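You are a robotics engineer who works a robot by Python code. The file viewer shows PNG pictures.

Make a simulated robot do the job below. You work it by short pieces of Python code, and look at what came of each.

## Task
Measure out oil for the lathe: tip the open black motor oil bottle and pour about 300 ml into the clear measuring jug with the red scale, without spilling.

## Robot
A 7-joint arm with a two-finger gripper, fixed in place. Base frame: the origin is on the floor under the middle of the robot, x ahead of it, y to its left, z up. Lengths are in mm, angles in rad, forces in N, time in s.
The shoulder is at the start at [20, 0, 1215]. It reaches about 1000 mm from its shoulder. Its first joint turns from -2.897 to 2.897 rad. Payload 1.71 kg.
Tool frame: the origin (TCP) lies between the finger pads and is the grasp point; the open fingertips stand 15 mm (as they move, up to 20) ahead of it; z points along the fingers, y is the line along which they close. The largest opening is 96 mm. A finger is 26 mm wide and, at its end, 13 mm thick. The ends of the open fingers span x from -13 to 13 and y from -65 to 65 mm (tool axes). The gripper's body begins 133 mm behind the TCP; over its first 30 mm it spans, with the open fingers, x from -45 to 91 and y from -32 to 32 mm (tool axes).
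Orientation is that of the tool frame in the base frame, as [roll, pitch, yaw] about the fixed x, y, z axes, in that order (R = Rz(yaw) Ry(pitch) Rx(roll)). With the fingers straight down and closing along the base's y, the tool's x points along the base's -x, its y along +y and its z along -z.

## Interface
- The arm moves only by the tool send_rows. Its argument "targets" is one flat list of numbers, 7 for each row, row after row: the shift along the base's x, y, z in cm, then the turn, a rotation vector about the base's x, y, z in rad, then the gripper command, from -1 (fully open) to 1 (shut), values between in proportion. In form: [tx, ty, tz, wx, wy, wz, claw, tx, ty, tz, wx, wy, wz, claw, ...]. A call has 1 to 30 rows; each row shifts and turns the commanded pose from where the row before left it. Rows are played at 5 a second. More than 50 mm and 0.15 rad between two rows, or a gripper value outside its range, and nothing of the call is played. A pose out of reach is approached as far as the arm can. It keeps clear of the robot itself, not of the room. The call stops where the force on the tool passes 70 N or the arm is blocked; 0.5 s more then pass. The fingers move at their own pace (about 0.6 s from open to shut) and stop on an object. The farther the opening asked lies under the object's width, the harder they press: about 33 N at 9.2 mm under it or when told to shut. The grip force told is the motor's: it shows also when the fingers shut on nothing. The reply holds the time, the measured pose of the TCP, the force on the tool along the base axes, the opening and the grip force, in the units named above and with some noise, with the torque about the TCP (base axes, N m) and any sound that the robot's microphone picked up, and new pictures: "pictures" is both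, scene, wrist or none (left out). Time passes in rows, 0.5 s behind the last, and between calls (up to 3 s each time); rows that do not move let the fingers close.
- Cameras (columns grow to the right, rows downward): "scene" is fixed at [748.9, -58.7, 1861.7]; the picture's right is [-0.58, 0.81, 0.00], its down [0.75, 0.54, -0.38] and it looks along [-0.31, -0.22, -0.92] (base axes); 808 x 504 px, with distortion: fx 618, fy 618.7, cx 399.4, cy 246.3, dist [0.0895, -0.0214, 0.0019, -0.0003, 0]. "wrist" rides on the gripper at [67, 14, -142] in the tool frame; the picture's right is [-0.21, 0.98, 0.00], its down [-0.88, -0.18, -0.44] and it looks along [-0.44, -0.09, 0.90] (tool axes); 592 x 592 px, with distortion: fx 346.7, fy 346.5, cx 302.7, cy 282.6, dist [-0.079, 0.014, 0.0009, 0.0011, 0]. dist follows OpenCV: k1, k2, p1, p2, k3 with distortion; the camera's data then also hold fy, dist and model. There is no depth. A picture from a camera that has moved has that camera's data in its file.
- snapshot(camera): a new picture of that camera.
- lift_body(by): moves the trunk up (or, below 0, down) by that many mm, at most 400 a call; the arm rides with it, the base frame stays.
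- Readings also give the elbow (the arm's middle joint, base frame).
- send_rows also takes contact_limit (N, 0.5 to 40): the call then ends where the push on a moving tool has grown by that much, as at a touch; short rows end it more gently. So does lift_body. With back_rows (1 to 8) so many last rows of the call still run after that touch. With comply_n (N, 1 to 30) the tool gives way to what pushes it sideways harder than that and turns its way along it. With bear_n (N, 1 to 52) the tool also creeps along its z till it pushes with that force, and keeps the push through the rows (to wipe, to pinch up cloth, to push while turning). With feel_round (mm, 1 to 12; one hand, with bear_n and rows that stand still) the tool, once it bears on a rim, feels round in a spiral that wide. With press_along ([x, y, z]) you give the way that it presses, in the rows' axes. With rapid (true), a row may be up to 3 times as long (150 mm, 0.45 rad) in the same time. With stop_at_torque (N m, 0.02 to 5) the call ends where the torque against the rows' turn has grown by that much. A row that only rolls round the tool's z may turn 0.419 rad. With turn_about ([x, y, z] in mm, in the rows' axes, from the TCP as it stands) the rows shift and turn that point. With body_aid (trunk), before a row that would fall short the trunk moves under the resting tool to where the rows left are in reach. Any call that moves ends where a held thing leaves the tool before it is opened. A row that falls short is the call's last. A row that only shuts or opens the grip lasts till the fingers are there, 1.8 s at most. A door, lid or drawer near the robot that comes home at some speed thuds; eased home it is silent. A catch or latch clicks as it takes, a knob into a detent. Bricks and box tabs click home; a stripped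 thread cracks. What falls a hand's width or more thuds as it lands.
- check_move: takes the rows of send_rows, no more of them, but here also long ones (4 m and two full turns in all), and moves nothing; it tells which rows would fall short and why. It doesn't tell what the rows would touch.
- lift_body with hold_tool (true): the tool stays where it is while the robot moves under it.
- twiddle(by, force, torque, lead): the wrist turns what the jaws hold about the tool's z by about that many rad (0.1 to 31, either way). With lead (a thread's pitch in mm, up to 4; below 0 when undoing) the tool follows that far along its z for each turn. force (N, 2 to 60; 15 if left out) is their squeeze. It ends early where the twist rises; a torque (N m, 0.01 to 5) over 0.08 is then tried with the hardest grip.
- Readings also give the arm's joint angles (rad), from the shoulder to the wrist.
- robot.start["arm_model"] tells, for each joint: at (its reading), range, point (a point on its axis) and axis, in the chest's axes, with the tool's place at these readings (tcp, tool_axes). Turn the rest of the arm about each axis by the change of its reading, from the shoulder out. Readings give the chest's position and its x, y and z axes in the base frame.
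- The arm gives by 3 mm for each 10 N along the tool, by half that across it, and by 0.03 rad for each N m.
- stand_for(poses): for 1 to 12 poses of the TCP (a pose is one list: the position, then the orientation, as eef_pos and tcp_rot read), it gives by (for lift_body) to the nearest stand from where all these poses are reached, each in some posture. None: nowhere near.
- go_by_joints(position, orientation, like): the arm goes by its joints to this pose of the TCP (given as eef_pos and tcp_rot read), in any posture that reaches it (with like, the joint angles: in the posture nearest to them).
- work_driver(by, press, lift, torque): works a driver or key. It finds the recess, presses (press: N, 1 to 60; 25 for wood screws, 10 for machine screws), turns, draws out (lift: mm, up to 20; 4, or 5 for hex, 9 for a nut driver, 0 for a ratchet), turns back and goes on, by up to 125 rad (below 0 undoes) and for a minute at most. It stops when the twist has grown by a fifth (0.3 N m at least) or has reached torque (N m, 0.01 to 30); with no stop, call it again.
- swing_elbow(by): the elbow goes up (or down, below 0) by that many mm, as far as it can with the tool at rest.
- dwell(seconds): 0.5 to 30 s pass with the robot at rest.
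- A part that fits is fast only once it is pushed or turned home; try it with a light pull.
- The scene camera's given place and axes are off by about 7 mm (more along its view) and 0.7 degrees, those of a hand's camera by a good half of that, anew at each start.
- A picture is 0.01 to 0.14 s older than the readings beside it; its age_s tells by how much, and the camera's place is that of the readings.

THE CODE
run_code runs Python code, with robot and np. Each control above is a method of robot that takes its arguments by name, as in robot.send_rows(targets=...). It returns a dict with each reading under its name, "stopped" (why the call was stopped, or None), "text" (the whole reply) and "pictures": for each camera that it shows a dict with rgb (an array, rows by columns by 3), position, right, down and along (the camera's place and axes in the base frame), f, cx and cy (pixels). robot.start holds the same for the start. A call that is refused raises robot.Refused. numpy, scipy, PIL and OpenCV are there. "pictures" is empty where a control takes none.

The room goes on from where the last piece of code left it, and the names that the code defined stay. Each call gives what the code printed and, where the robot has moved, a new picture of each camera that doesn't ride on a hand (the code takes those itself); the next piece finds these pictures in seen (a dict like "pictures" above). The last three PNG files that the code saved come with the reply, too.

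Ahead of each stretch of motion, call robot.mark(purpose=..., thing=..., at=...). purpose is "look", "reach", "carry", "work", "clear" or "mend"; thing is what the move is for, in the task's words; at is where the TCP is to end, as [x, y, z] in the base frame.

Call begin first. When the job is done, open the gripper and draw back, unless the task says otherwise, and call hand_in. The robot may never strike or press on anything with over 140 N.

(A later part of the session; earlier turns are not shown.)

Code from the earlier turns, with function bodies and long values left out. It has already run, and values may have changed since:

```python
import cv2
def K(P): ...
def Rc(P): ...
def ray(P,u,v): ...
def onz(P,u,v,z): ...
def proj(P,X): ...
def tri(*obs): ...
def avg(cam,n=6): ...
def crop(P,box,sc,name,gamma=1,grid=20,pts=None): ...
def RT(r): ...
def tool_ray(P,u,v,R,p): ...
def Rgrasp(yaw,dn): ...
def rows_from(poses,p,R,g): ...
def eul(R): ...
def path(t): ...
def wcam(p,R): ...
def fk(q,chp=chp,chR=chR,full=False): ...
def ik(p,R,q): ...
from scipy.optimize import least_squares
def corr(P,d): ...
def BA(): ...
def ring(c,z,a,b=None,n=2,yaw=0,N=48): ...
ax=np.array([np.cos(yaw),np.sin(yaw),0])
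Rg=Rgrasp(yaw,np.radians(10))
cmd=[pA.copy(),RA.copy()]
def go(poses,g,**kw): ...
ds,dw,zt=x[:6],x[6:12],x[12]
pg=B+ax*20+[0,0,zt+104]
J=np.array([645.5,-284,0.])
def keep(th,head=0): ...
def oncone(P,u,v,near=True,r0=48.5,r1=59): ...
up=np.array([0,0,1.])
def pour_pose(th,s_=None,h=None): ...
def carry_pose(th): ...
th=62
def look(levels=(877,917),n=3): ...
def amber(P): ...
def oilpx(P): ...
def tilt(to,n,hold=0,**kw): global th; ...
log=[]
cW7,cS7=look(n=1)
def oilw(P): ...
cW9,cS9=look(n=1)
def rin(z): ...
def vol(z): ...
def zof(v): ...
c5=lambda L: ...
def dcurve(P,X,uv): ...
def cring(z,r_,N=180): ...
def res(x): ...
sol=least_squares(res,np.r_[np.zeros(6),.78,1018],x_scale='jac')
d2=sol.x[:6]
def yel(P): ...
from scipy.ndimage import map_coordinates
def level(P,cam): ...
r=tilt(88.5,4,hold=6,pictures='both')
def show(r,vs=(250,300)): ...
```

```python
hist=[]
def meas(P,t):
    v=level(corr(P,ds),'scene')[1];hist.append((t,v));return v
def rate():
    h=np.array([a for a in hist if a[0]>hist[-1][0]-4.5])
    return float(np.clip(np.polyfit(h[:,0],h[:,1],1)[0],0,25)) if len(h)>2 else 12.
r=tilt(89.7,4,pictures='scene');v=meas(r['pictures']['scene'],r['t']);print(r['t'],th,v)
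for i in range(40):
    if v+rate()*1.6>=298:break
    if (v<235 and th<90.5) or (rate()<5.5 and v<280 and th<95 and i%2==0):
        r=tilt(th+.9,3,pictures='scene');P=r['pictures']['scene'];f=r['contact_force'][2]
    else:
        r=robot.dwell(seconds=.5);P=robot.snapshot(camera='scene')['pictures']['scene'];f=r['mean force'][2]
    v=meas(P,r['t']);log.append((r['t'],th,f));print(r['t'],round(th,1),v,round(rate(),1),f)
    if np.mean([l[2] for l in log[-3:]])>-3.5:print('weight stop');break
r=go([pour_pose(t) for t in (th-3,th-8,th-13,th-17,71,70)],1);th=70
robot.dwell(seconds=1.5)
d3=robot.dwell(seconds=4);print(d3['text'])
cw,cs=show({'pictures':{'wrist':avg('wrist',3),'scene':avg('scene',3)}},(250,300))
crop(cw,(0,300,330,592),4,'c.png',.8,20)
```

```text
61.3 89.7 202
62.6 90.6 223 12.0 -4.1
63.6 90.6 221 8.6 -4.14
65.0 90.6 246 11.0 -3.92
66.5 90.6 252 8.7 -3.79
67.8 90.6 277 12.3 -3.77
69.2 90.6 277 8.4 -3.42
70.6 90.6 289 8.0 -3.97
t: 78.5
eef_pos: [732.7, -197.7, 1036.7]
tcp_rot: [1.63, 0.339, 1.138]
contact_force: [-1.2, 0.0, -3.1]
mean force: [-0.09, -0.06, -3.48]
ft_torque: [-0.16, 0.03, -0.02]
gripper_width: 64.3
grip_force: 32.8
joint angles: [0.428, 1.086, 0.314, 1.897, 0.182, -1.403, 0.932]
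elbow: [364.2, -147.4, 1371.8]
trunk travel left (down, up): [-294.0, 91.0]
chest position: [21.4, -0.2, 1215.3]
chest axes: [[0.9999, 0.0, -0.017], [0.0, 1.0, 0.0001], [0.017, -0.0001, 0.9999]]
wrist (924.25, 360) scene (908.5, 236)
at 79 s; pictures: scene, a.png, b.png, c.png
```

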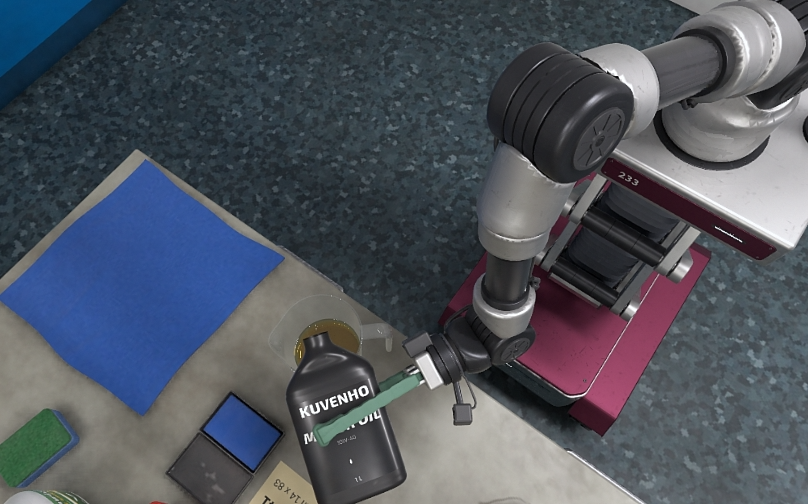

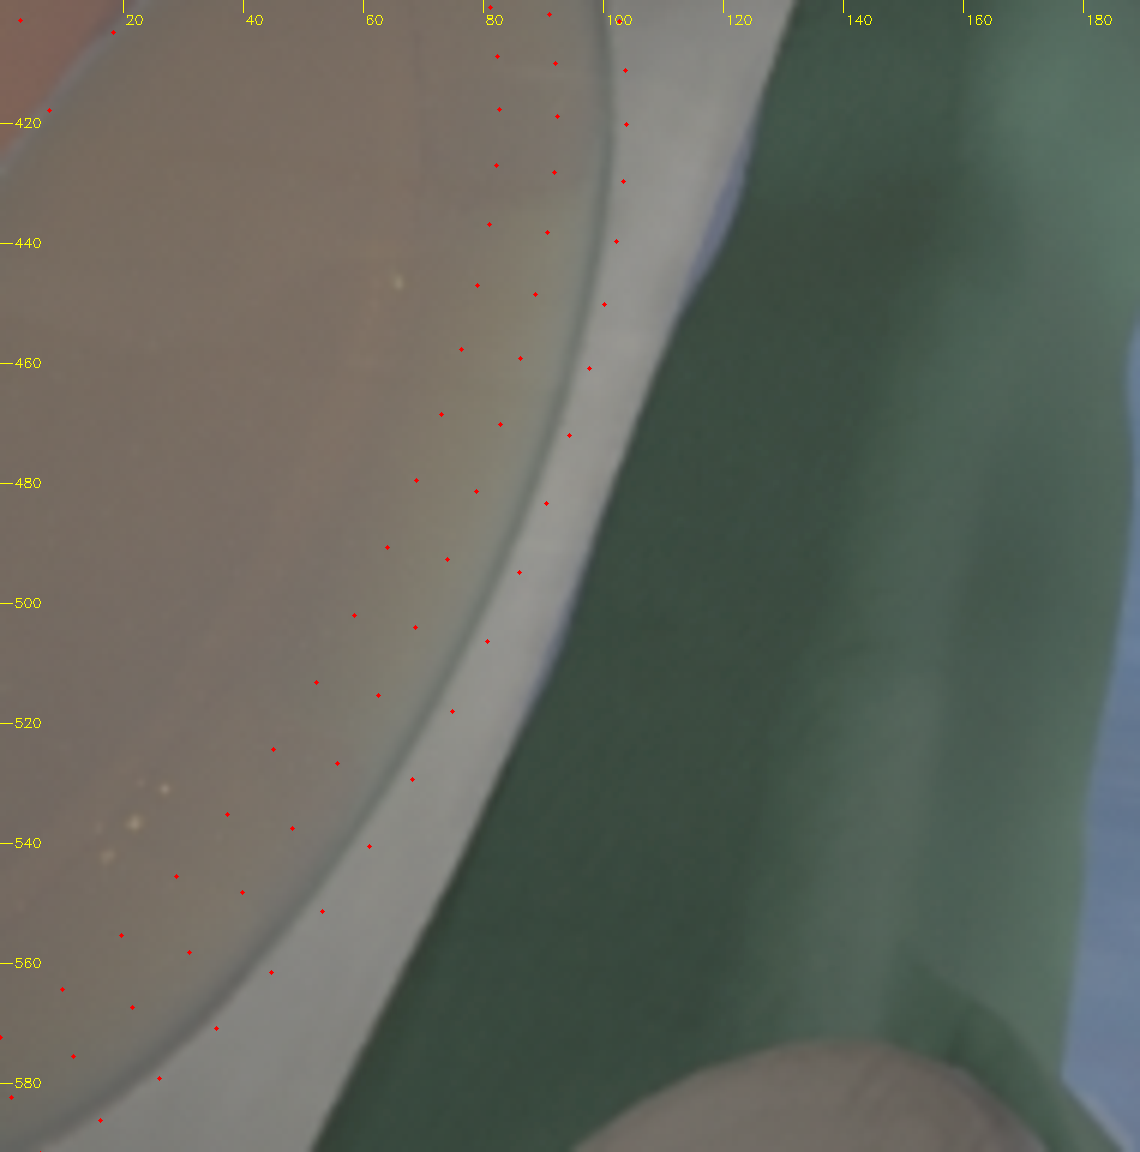

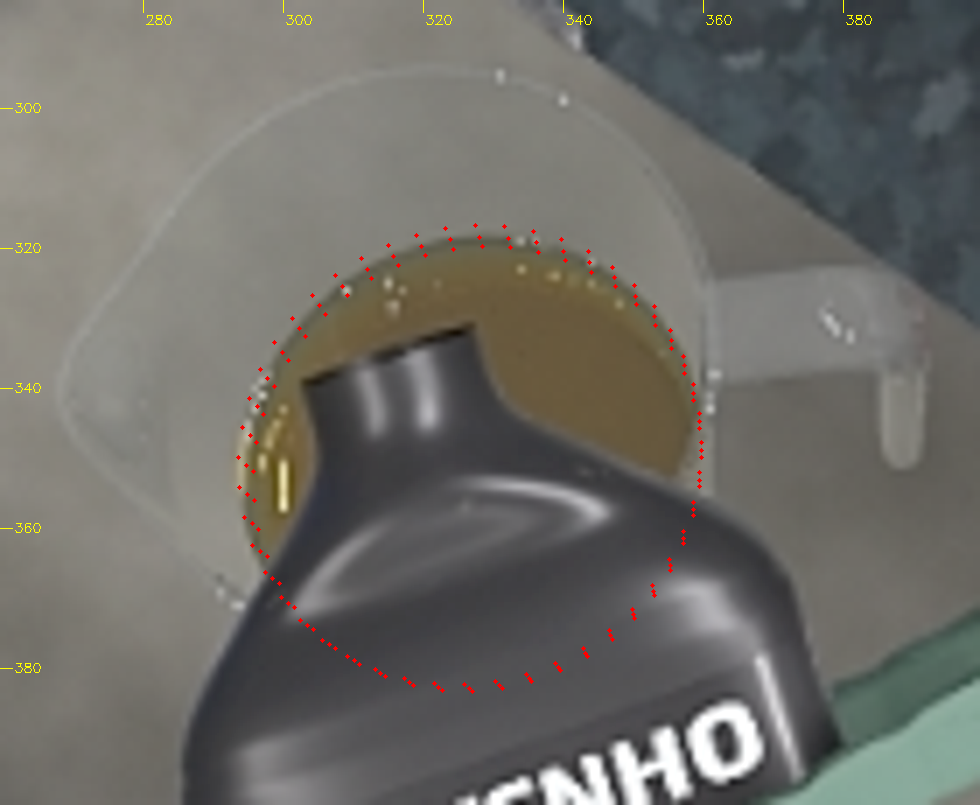

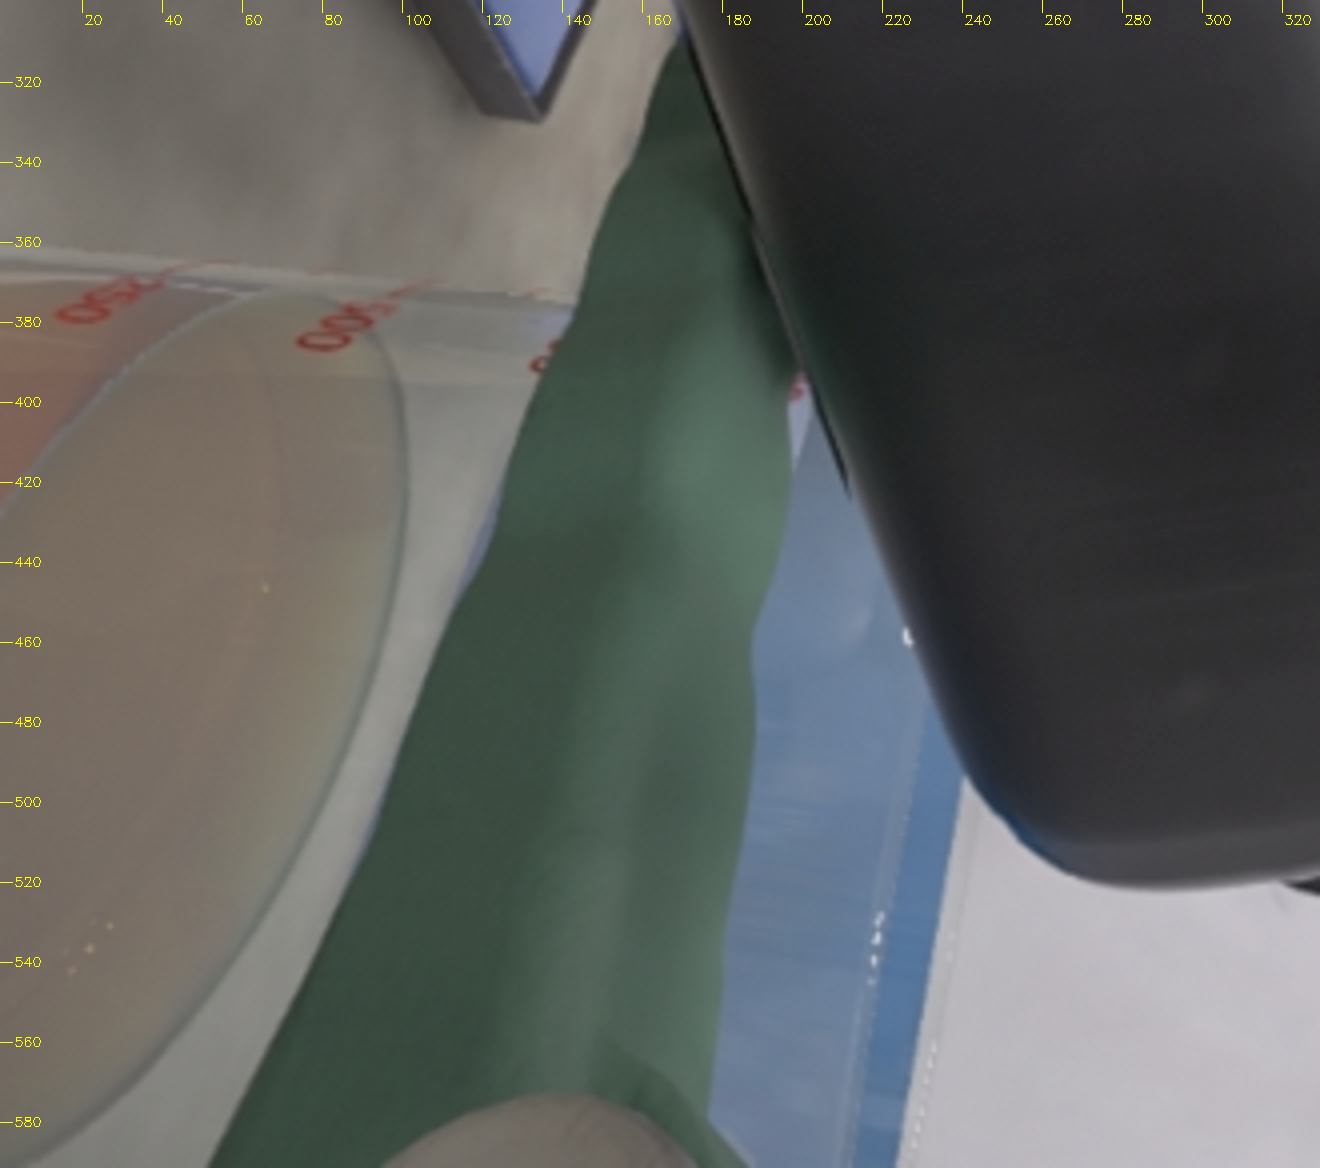

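```python
W10=avg('wrist',10);cW10=corr(W10,dw)
crop(cW10,(0,350,150,440),10,'a.png',1,10)
```

```text
at 79 s; pictures: a.png
```

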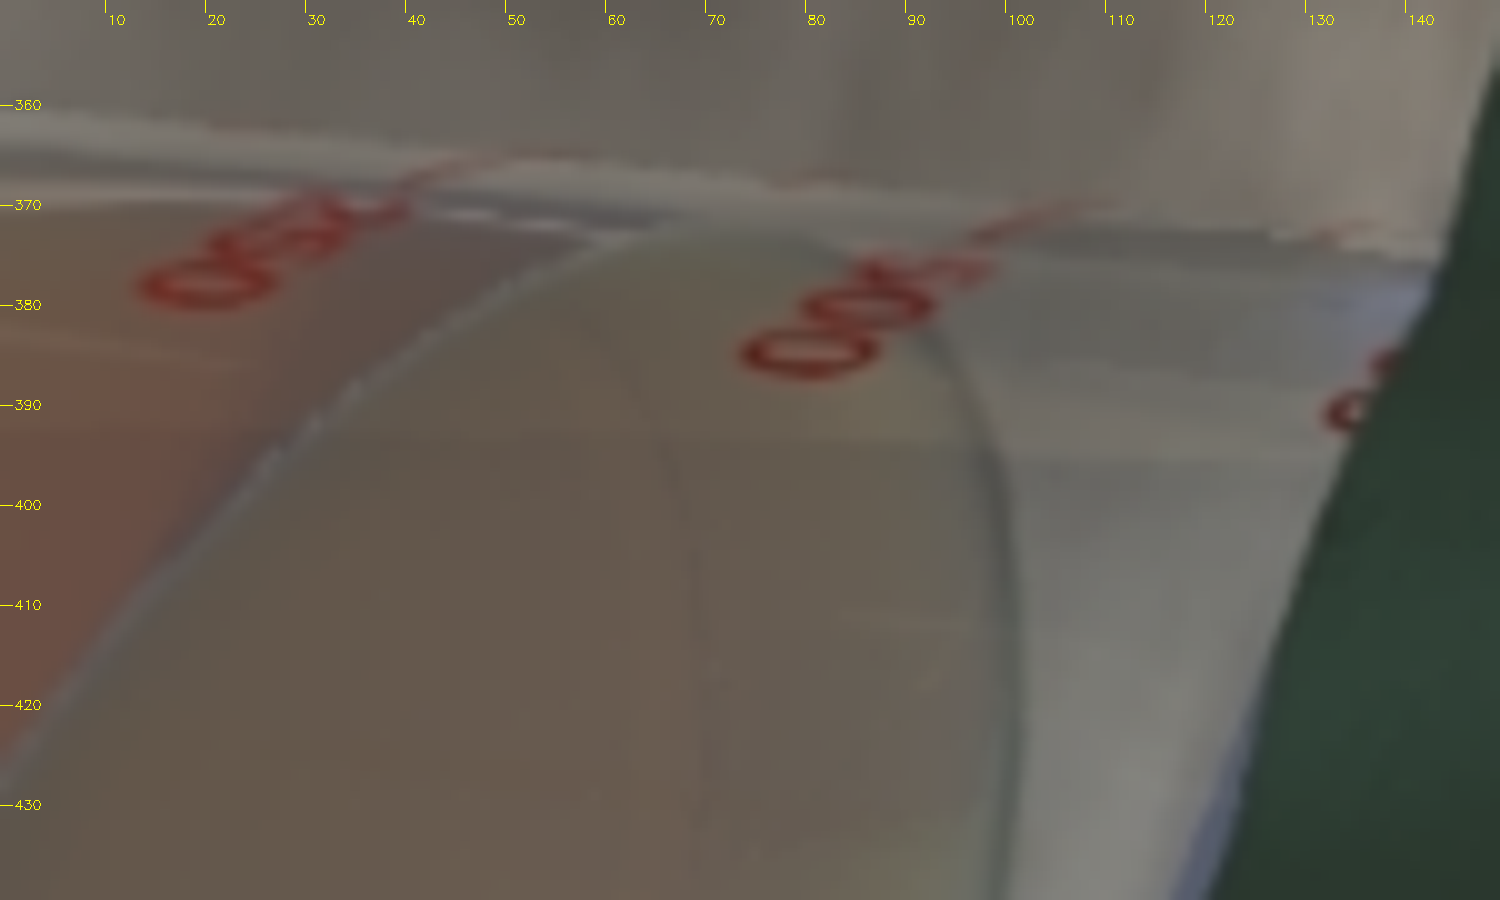

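```python
edge=np.array([(0,427.5),(10,413),(20,402),(30,392.7),(40,385),(50,378.3),(60,373.7),(70,372.5),(80,374),(93,383.5),(98.5,395),(100.3,410),(100.5,425),(99,438),(96,455),(89,480),(80,500),(69,520),(55,542),(40,561),(20,579)],float)
def res(x):
    P=corr(cW10,x[:6]);z,w_,a=x[6],x[7],x[8]
    o=[(x[:3]-d2[:3]/2)/5,(x[3:6]-d2[3:]/2)/.015,[(w_-2.5)/.7]]
    for zz,uv in ((910.3,(20,377.8)),(941.1,(80.5,384.8))):
        a_=a+(0 if zz<920 else .012);o.append((proj(P,J+[(rin(zz)+w_)*np.cos(a_),(rin(zz)+w_)*np.sin(a_),zz])[0]-uv)/1.5)
    o.append(dcurve(P,cring(910.3,rin(910.3)+w_),np.array([(20,377.8),(27.5,373.5),(40,367.5),(45,366),(52,365)]))/.4)
    o.append(dcurve(P,cring(941.1,rin(941.1)+w_),np.array([(80.5,384.8),(86,380),(98,372.7),(103,371),(108,369.9)]))/.4)
    o.append(dcurve(P,cring(z,rin(z)),edge)/.7)
    o.append((proj(P,[783.3,-270.3,882.8])[0]*0))
    return np.concatenate(o)
sol=least_squares(res,np.r_[d2,918,2.5,.95],x_scale='jac');print(sol.cost,sol.x.round(3),vol(sol.x[6]),vol(sol.x[6]-1))
for rho in (.87,.88,.92):print(rho,(6.33-3.48)/9.81/rho*1000)
```

```text
3.731921641205568 [-2.92500e+00  7.16100e+00  2.78400e+00 -9.00000e-03  0.00000e+00
  1.00000e-02  9.19525e+02  3.20100e+00  9.04000e-01] 322.58506432557226 314.6261943870498
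0.87 333.930893880277
0.88 330.1362246316375
0.92 315.78247573460976
at 79 s; pictures: none, as the robot has not moved
```

```python
robot.mark(purpose='carry',thing='black motor oil bottle',at=[float(v) for v in pg])
ts=np.linspace(0,1,19)[1:];ths=70*(1-(3*ts**2-2*ts**3))
poses=[]
for t,a in zip(ts,ths):
    p,R=carry_pose(a);poses.append((p-up*30*max(0,(t-.65)/.35)**2,R))
poses+=[(pg+up*h,Rg) for h in (20,12,7,5)]
r=go(poses,1);print(r['text'])
r=go([(pg+up*h,Rg) for h in (3.5,2,1,0,-1,-1,-1,-1)],1,contact_limit=5);print(r['text'])
Wt=avg('wrist',2);crop(Wt,(0,0,592,592),2,'a.png',.8,50)
```

```text
t: 83.3
eef_pos: [686.9, -101.2, 981.4]
tcp_rot: [-3.136, 1.393, 2.534]
contact_force: [0.0, -0.5, -2.7]
ft_torque: [0.0, -0.06, 0.01]
gripper_width: 64.3
grip_force: 33.3
joint angles: [-0.061, 1.087, 0.047, 1.96, 0.71, -1.361, -0.086]
elbow: [391.3, 22.9, 1368.8]
joints allow a turn about the tool's z of: [4.538, -5.061]
trunk travel left (down, up): [-294.0, 91.0]
chest position: [20.6, -0.6, 1213.4]
chest axes: [[0.9999, 0.0, -0.0169], [0.0, 1.0, 0.0001], [0.0169, -0.0001, 0.9999]]
STOPPED stopped in row 8: the force on the tool changed by as much as was asked; the commanded pose now lies on the row's line, as far along as the tool got
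t: 85.5
eef_pos: [686.0, -101.5, 978.3]
tcp_rot: [-3.142, 1.398, 2.529]
contact_force: [-0.5, 0.0, -1.9]
mean force: [0.1, -0.2, 0.92]
ft_torque: [-0.01, -0.07, 0.0]
gripper_width: 64.3
grip_force: 32.9
joint angles: [-0.063, 1.1, 0.045, 1.955, 0.71, -1.37, -0.08]
elbow: [395.0, 26.6, 1363.7]
joints allow a turn about the tool's z of: [4.538, -5.061]
trunk travel left (down, up): [-294.0, 91.0]
chest position: [20.6, -0.6, 1213.4]
chest axes: [[0.9999, 0.0, -0.0169], [0.0, 1.0, 0.0], [0.0169, 0.0, 0.9999]]
stopped in row 8: the force on the tool changed by as much as was asked; the commanded pose now lies on the row's line, as far along as the tool got
at 86 s; pictures: scene, a.png
```

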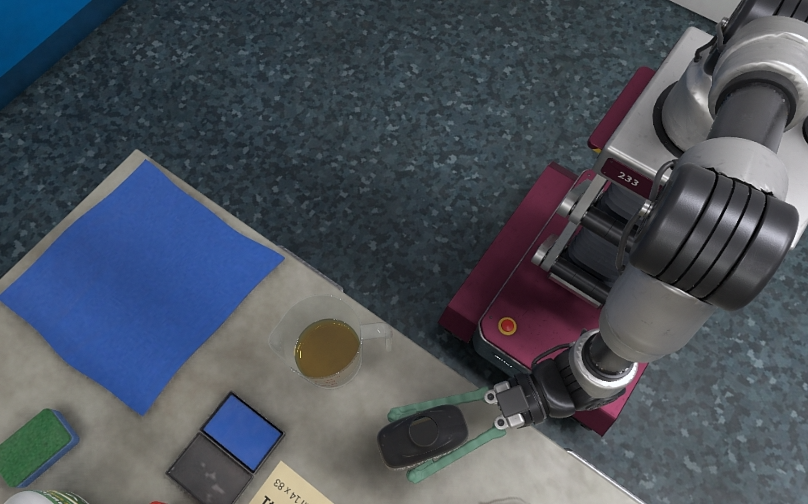

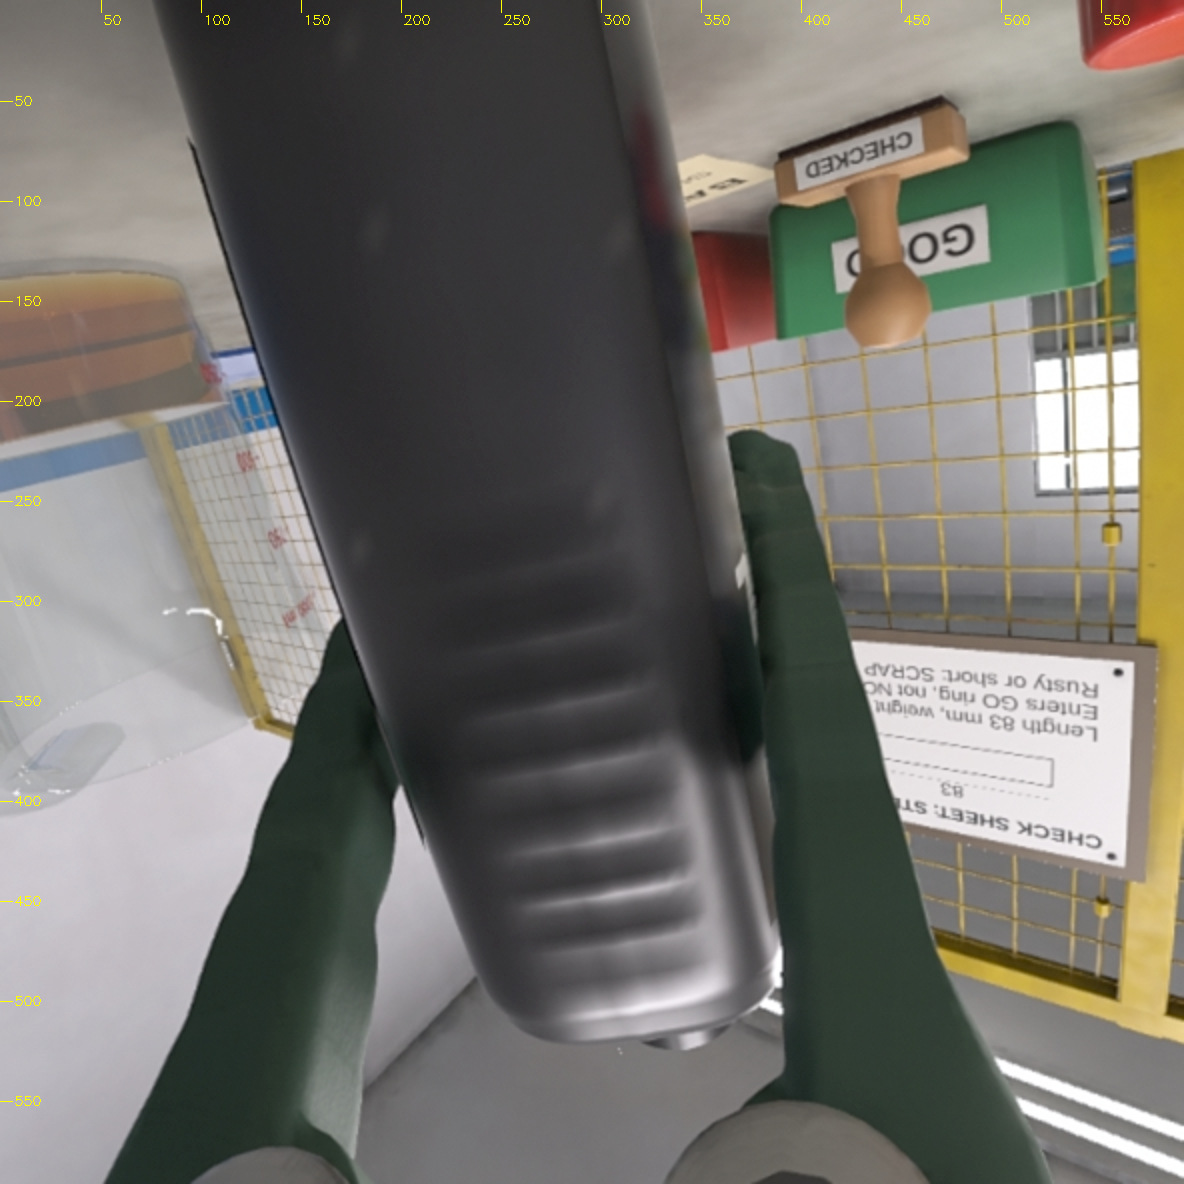

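```python
Wt=avg('wrist',8);crop(Wt,(0,115,160,255),8,'a.png',1,10)
p_,R_=cmd[0].copy(),cmd[1].copy()
end=p_-ax*175+up*70
robot.mark(purpose='clear',thing='black motor oil bottle',at=[float(v) for v in end])
poses=[(p_,R_)]*3+[(p_-ax*d+up*h,R_) for d,h in ((8,1),(28,4),(58,10),(92,19),(126,33),(155,52),(175,70))]
r=go(poses,[-.5,-1]+[-1]*8);print(r['text'])
Sf=avg('scene',6);crop(Sf,(240,270,520,504),5,'b.png',.9,20)
Wf=avg('wrist',4);crop(Wf,(0,0,480,400),3,'c.png',.8,50)
```

```text
t: 89.2
eef_pos: [543.3, 0.1, 1047.1]
tcp_rot: [-3.138, 1.397, 2.535]
contact_force: [-0.2, -0.7, 0.0]
ft_torque: [0.03, 0.03, 0.01]
gripper_width: 96.0
grip_force: 0.1
joint angles: [-0.26, 0.909, 0.213, 2.381, 1.012, -1.627, 0.037]
elbow: [349.6, 96.2, 1433.1]
joints allow a turn about the tool's z of: [3.316, -5.76]
trunk travel left (down, up): [-294.0, 91.0]
chest position: [20.3, -0.6, 1213.4]
chest axes: [[0.9999, 0.0, -0.0166], [0.0, 1.0, 0.0], [0.0166, 0.0, 0.9999]]
at 89 s; pictures: scene, a.png, b.png, c.png
```

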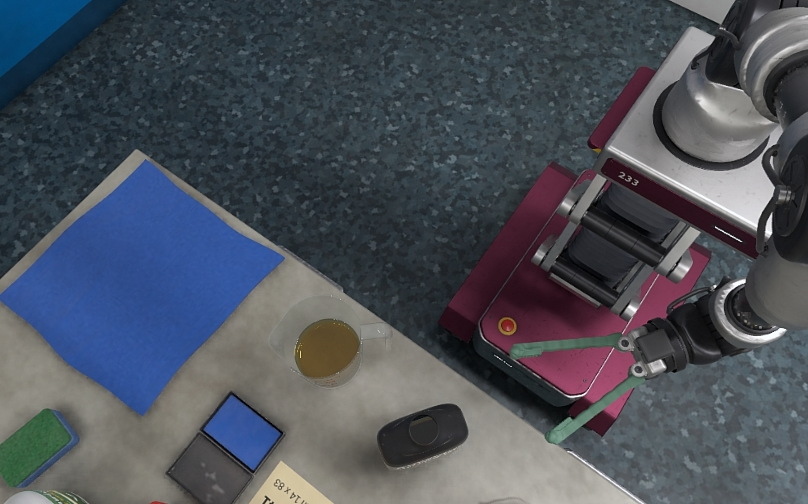

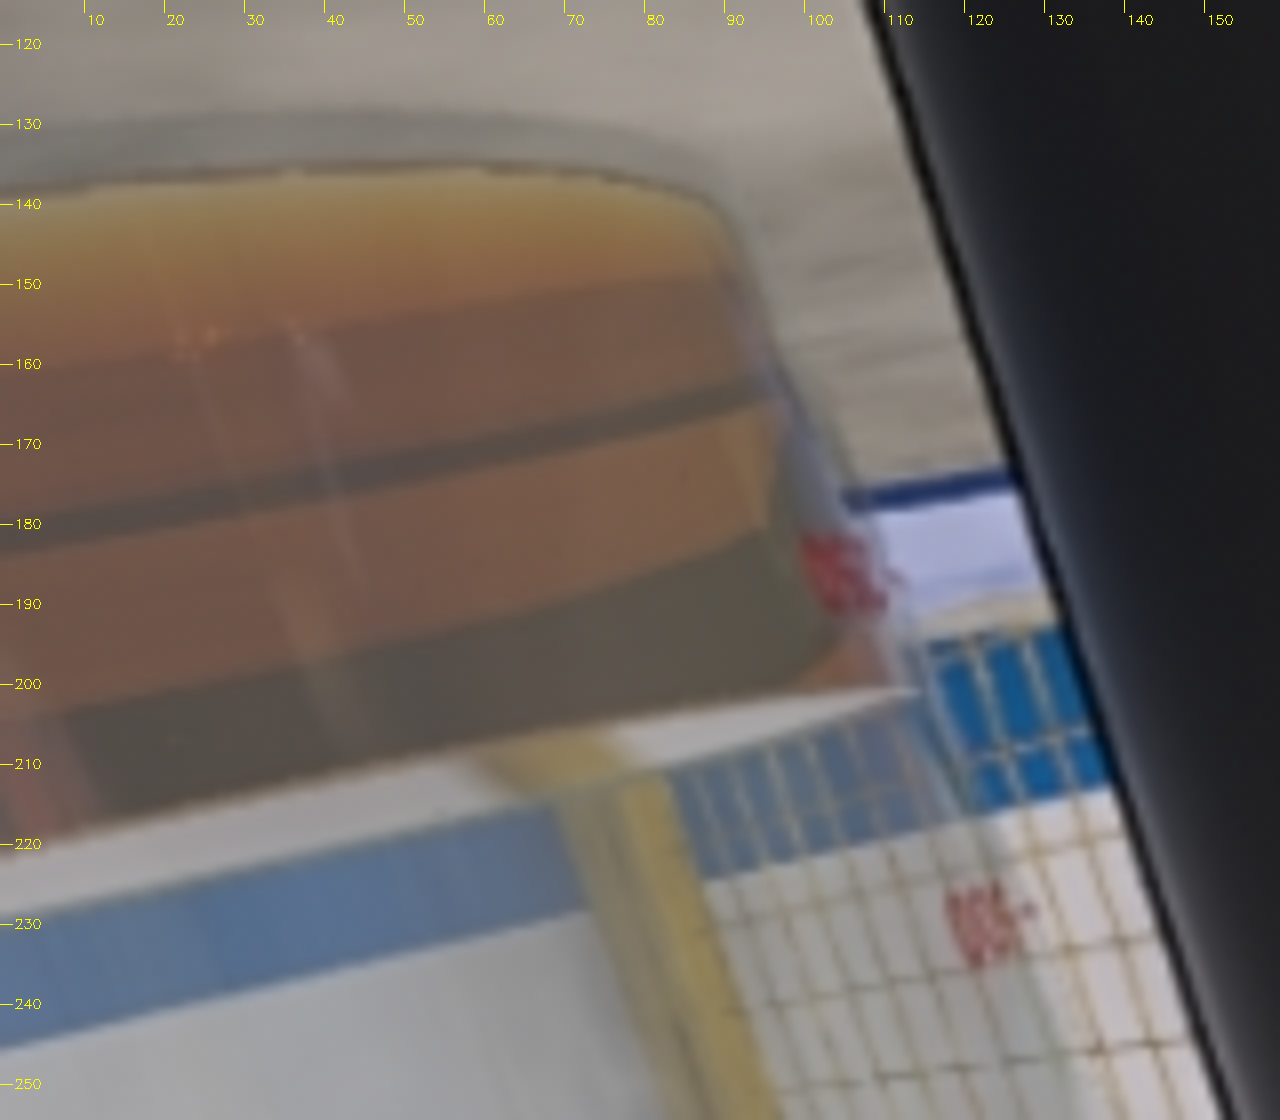

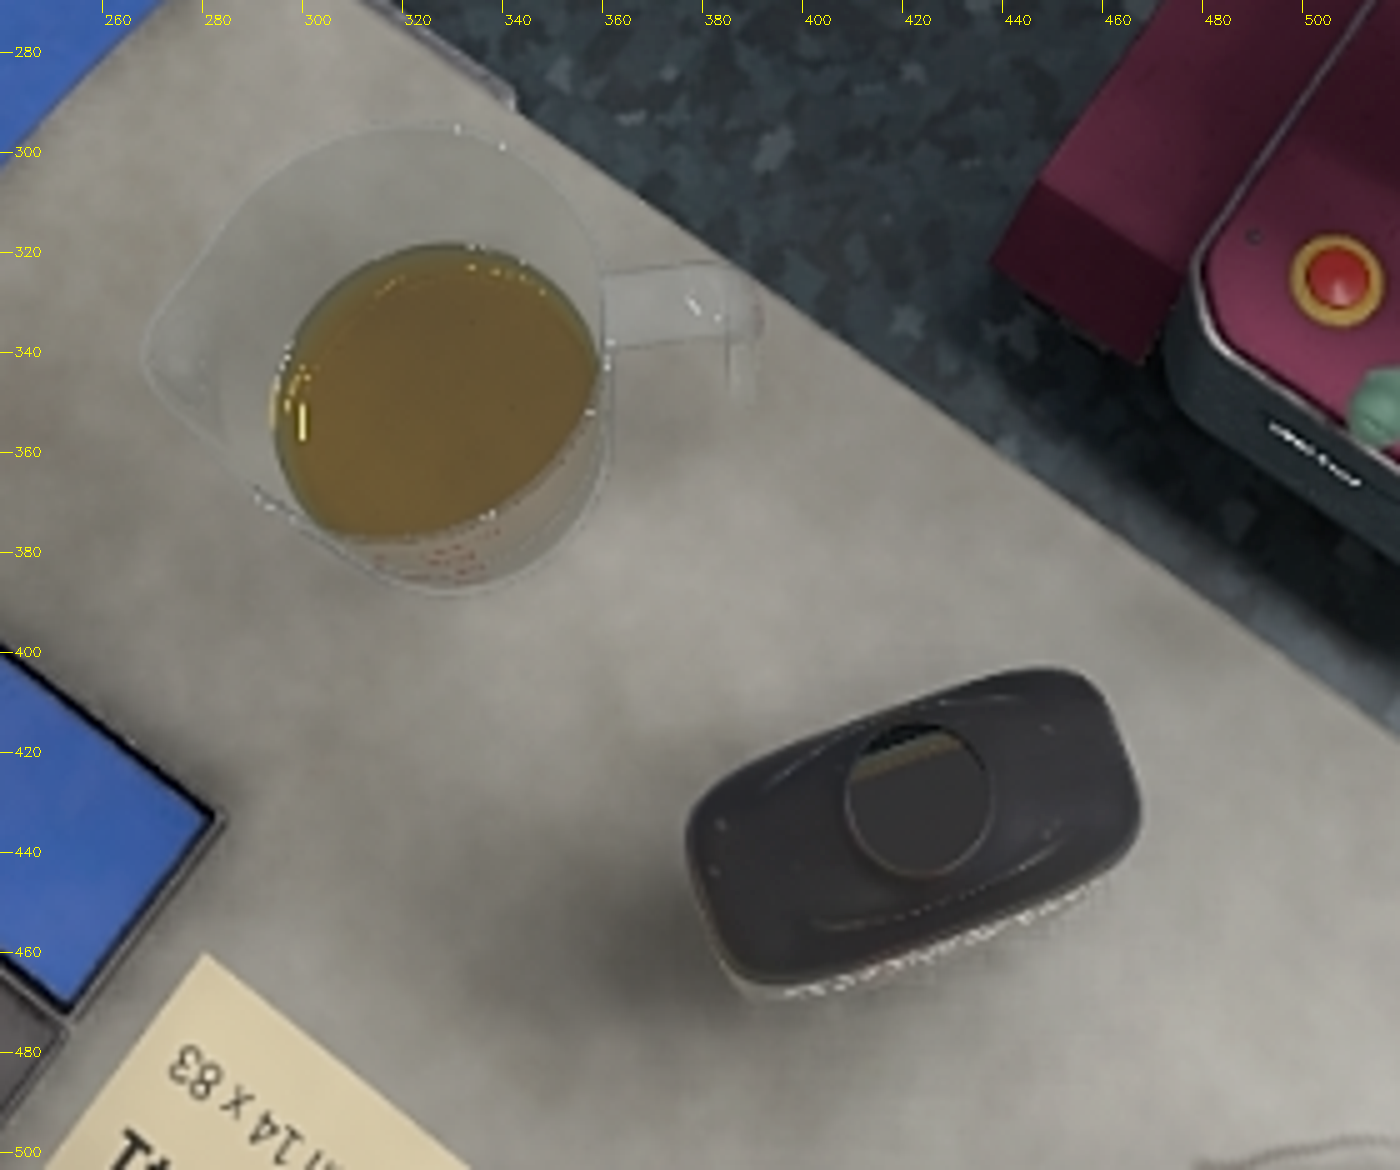

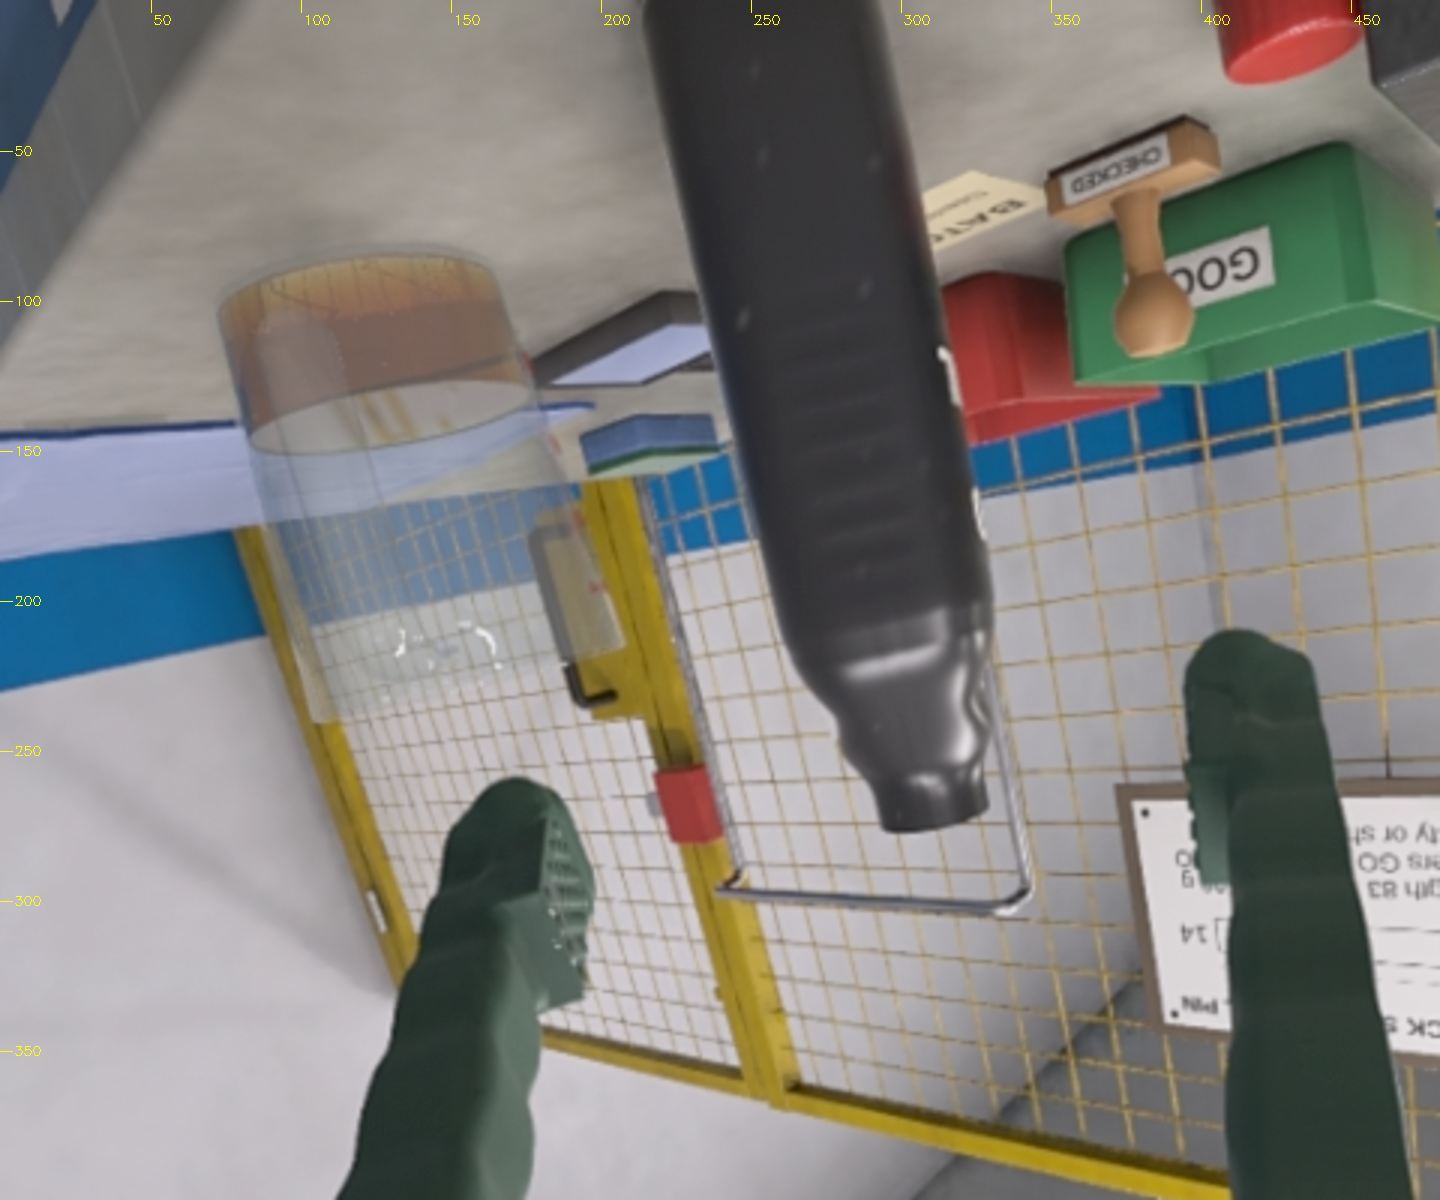

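Request:
hand_in()

```text
Handed in.
```

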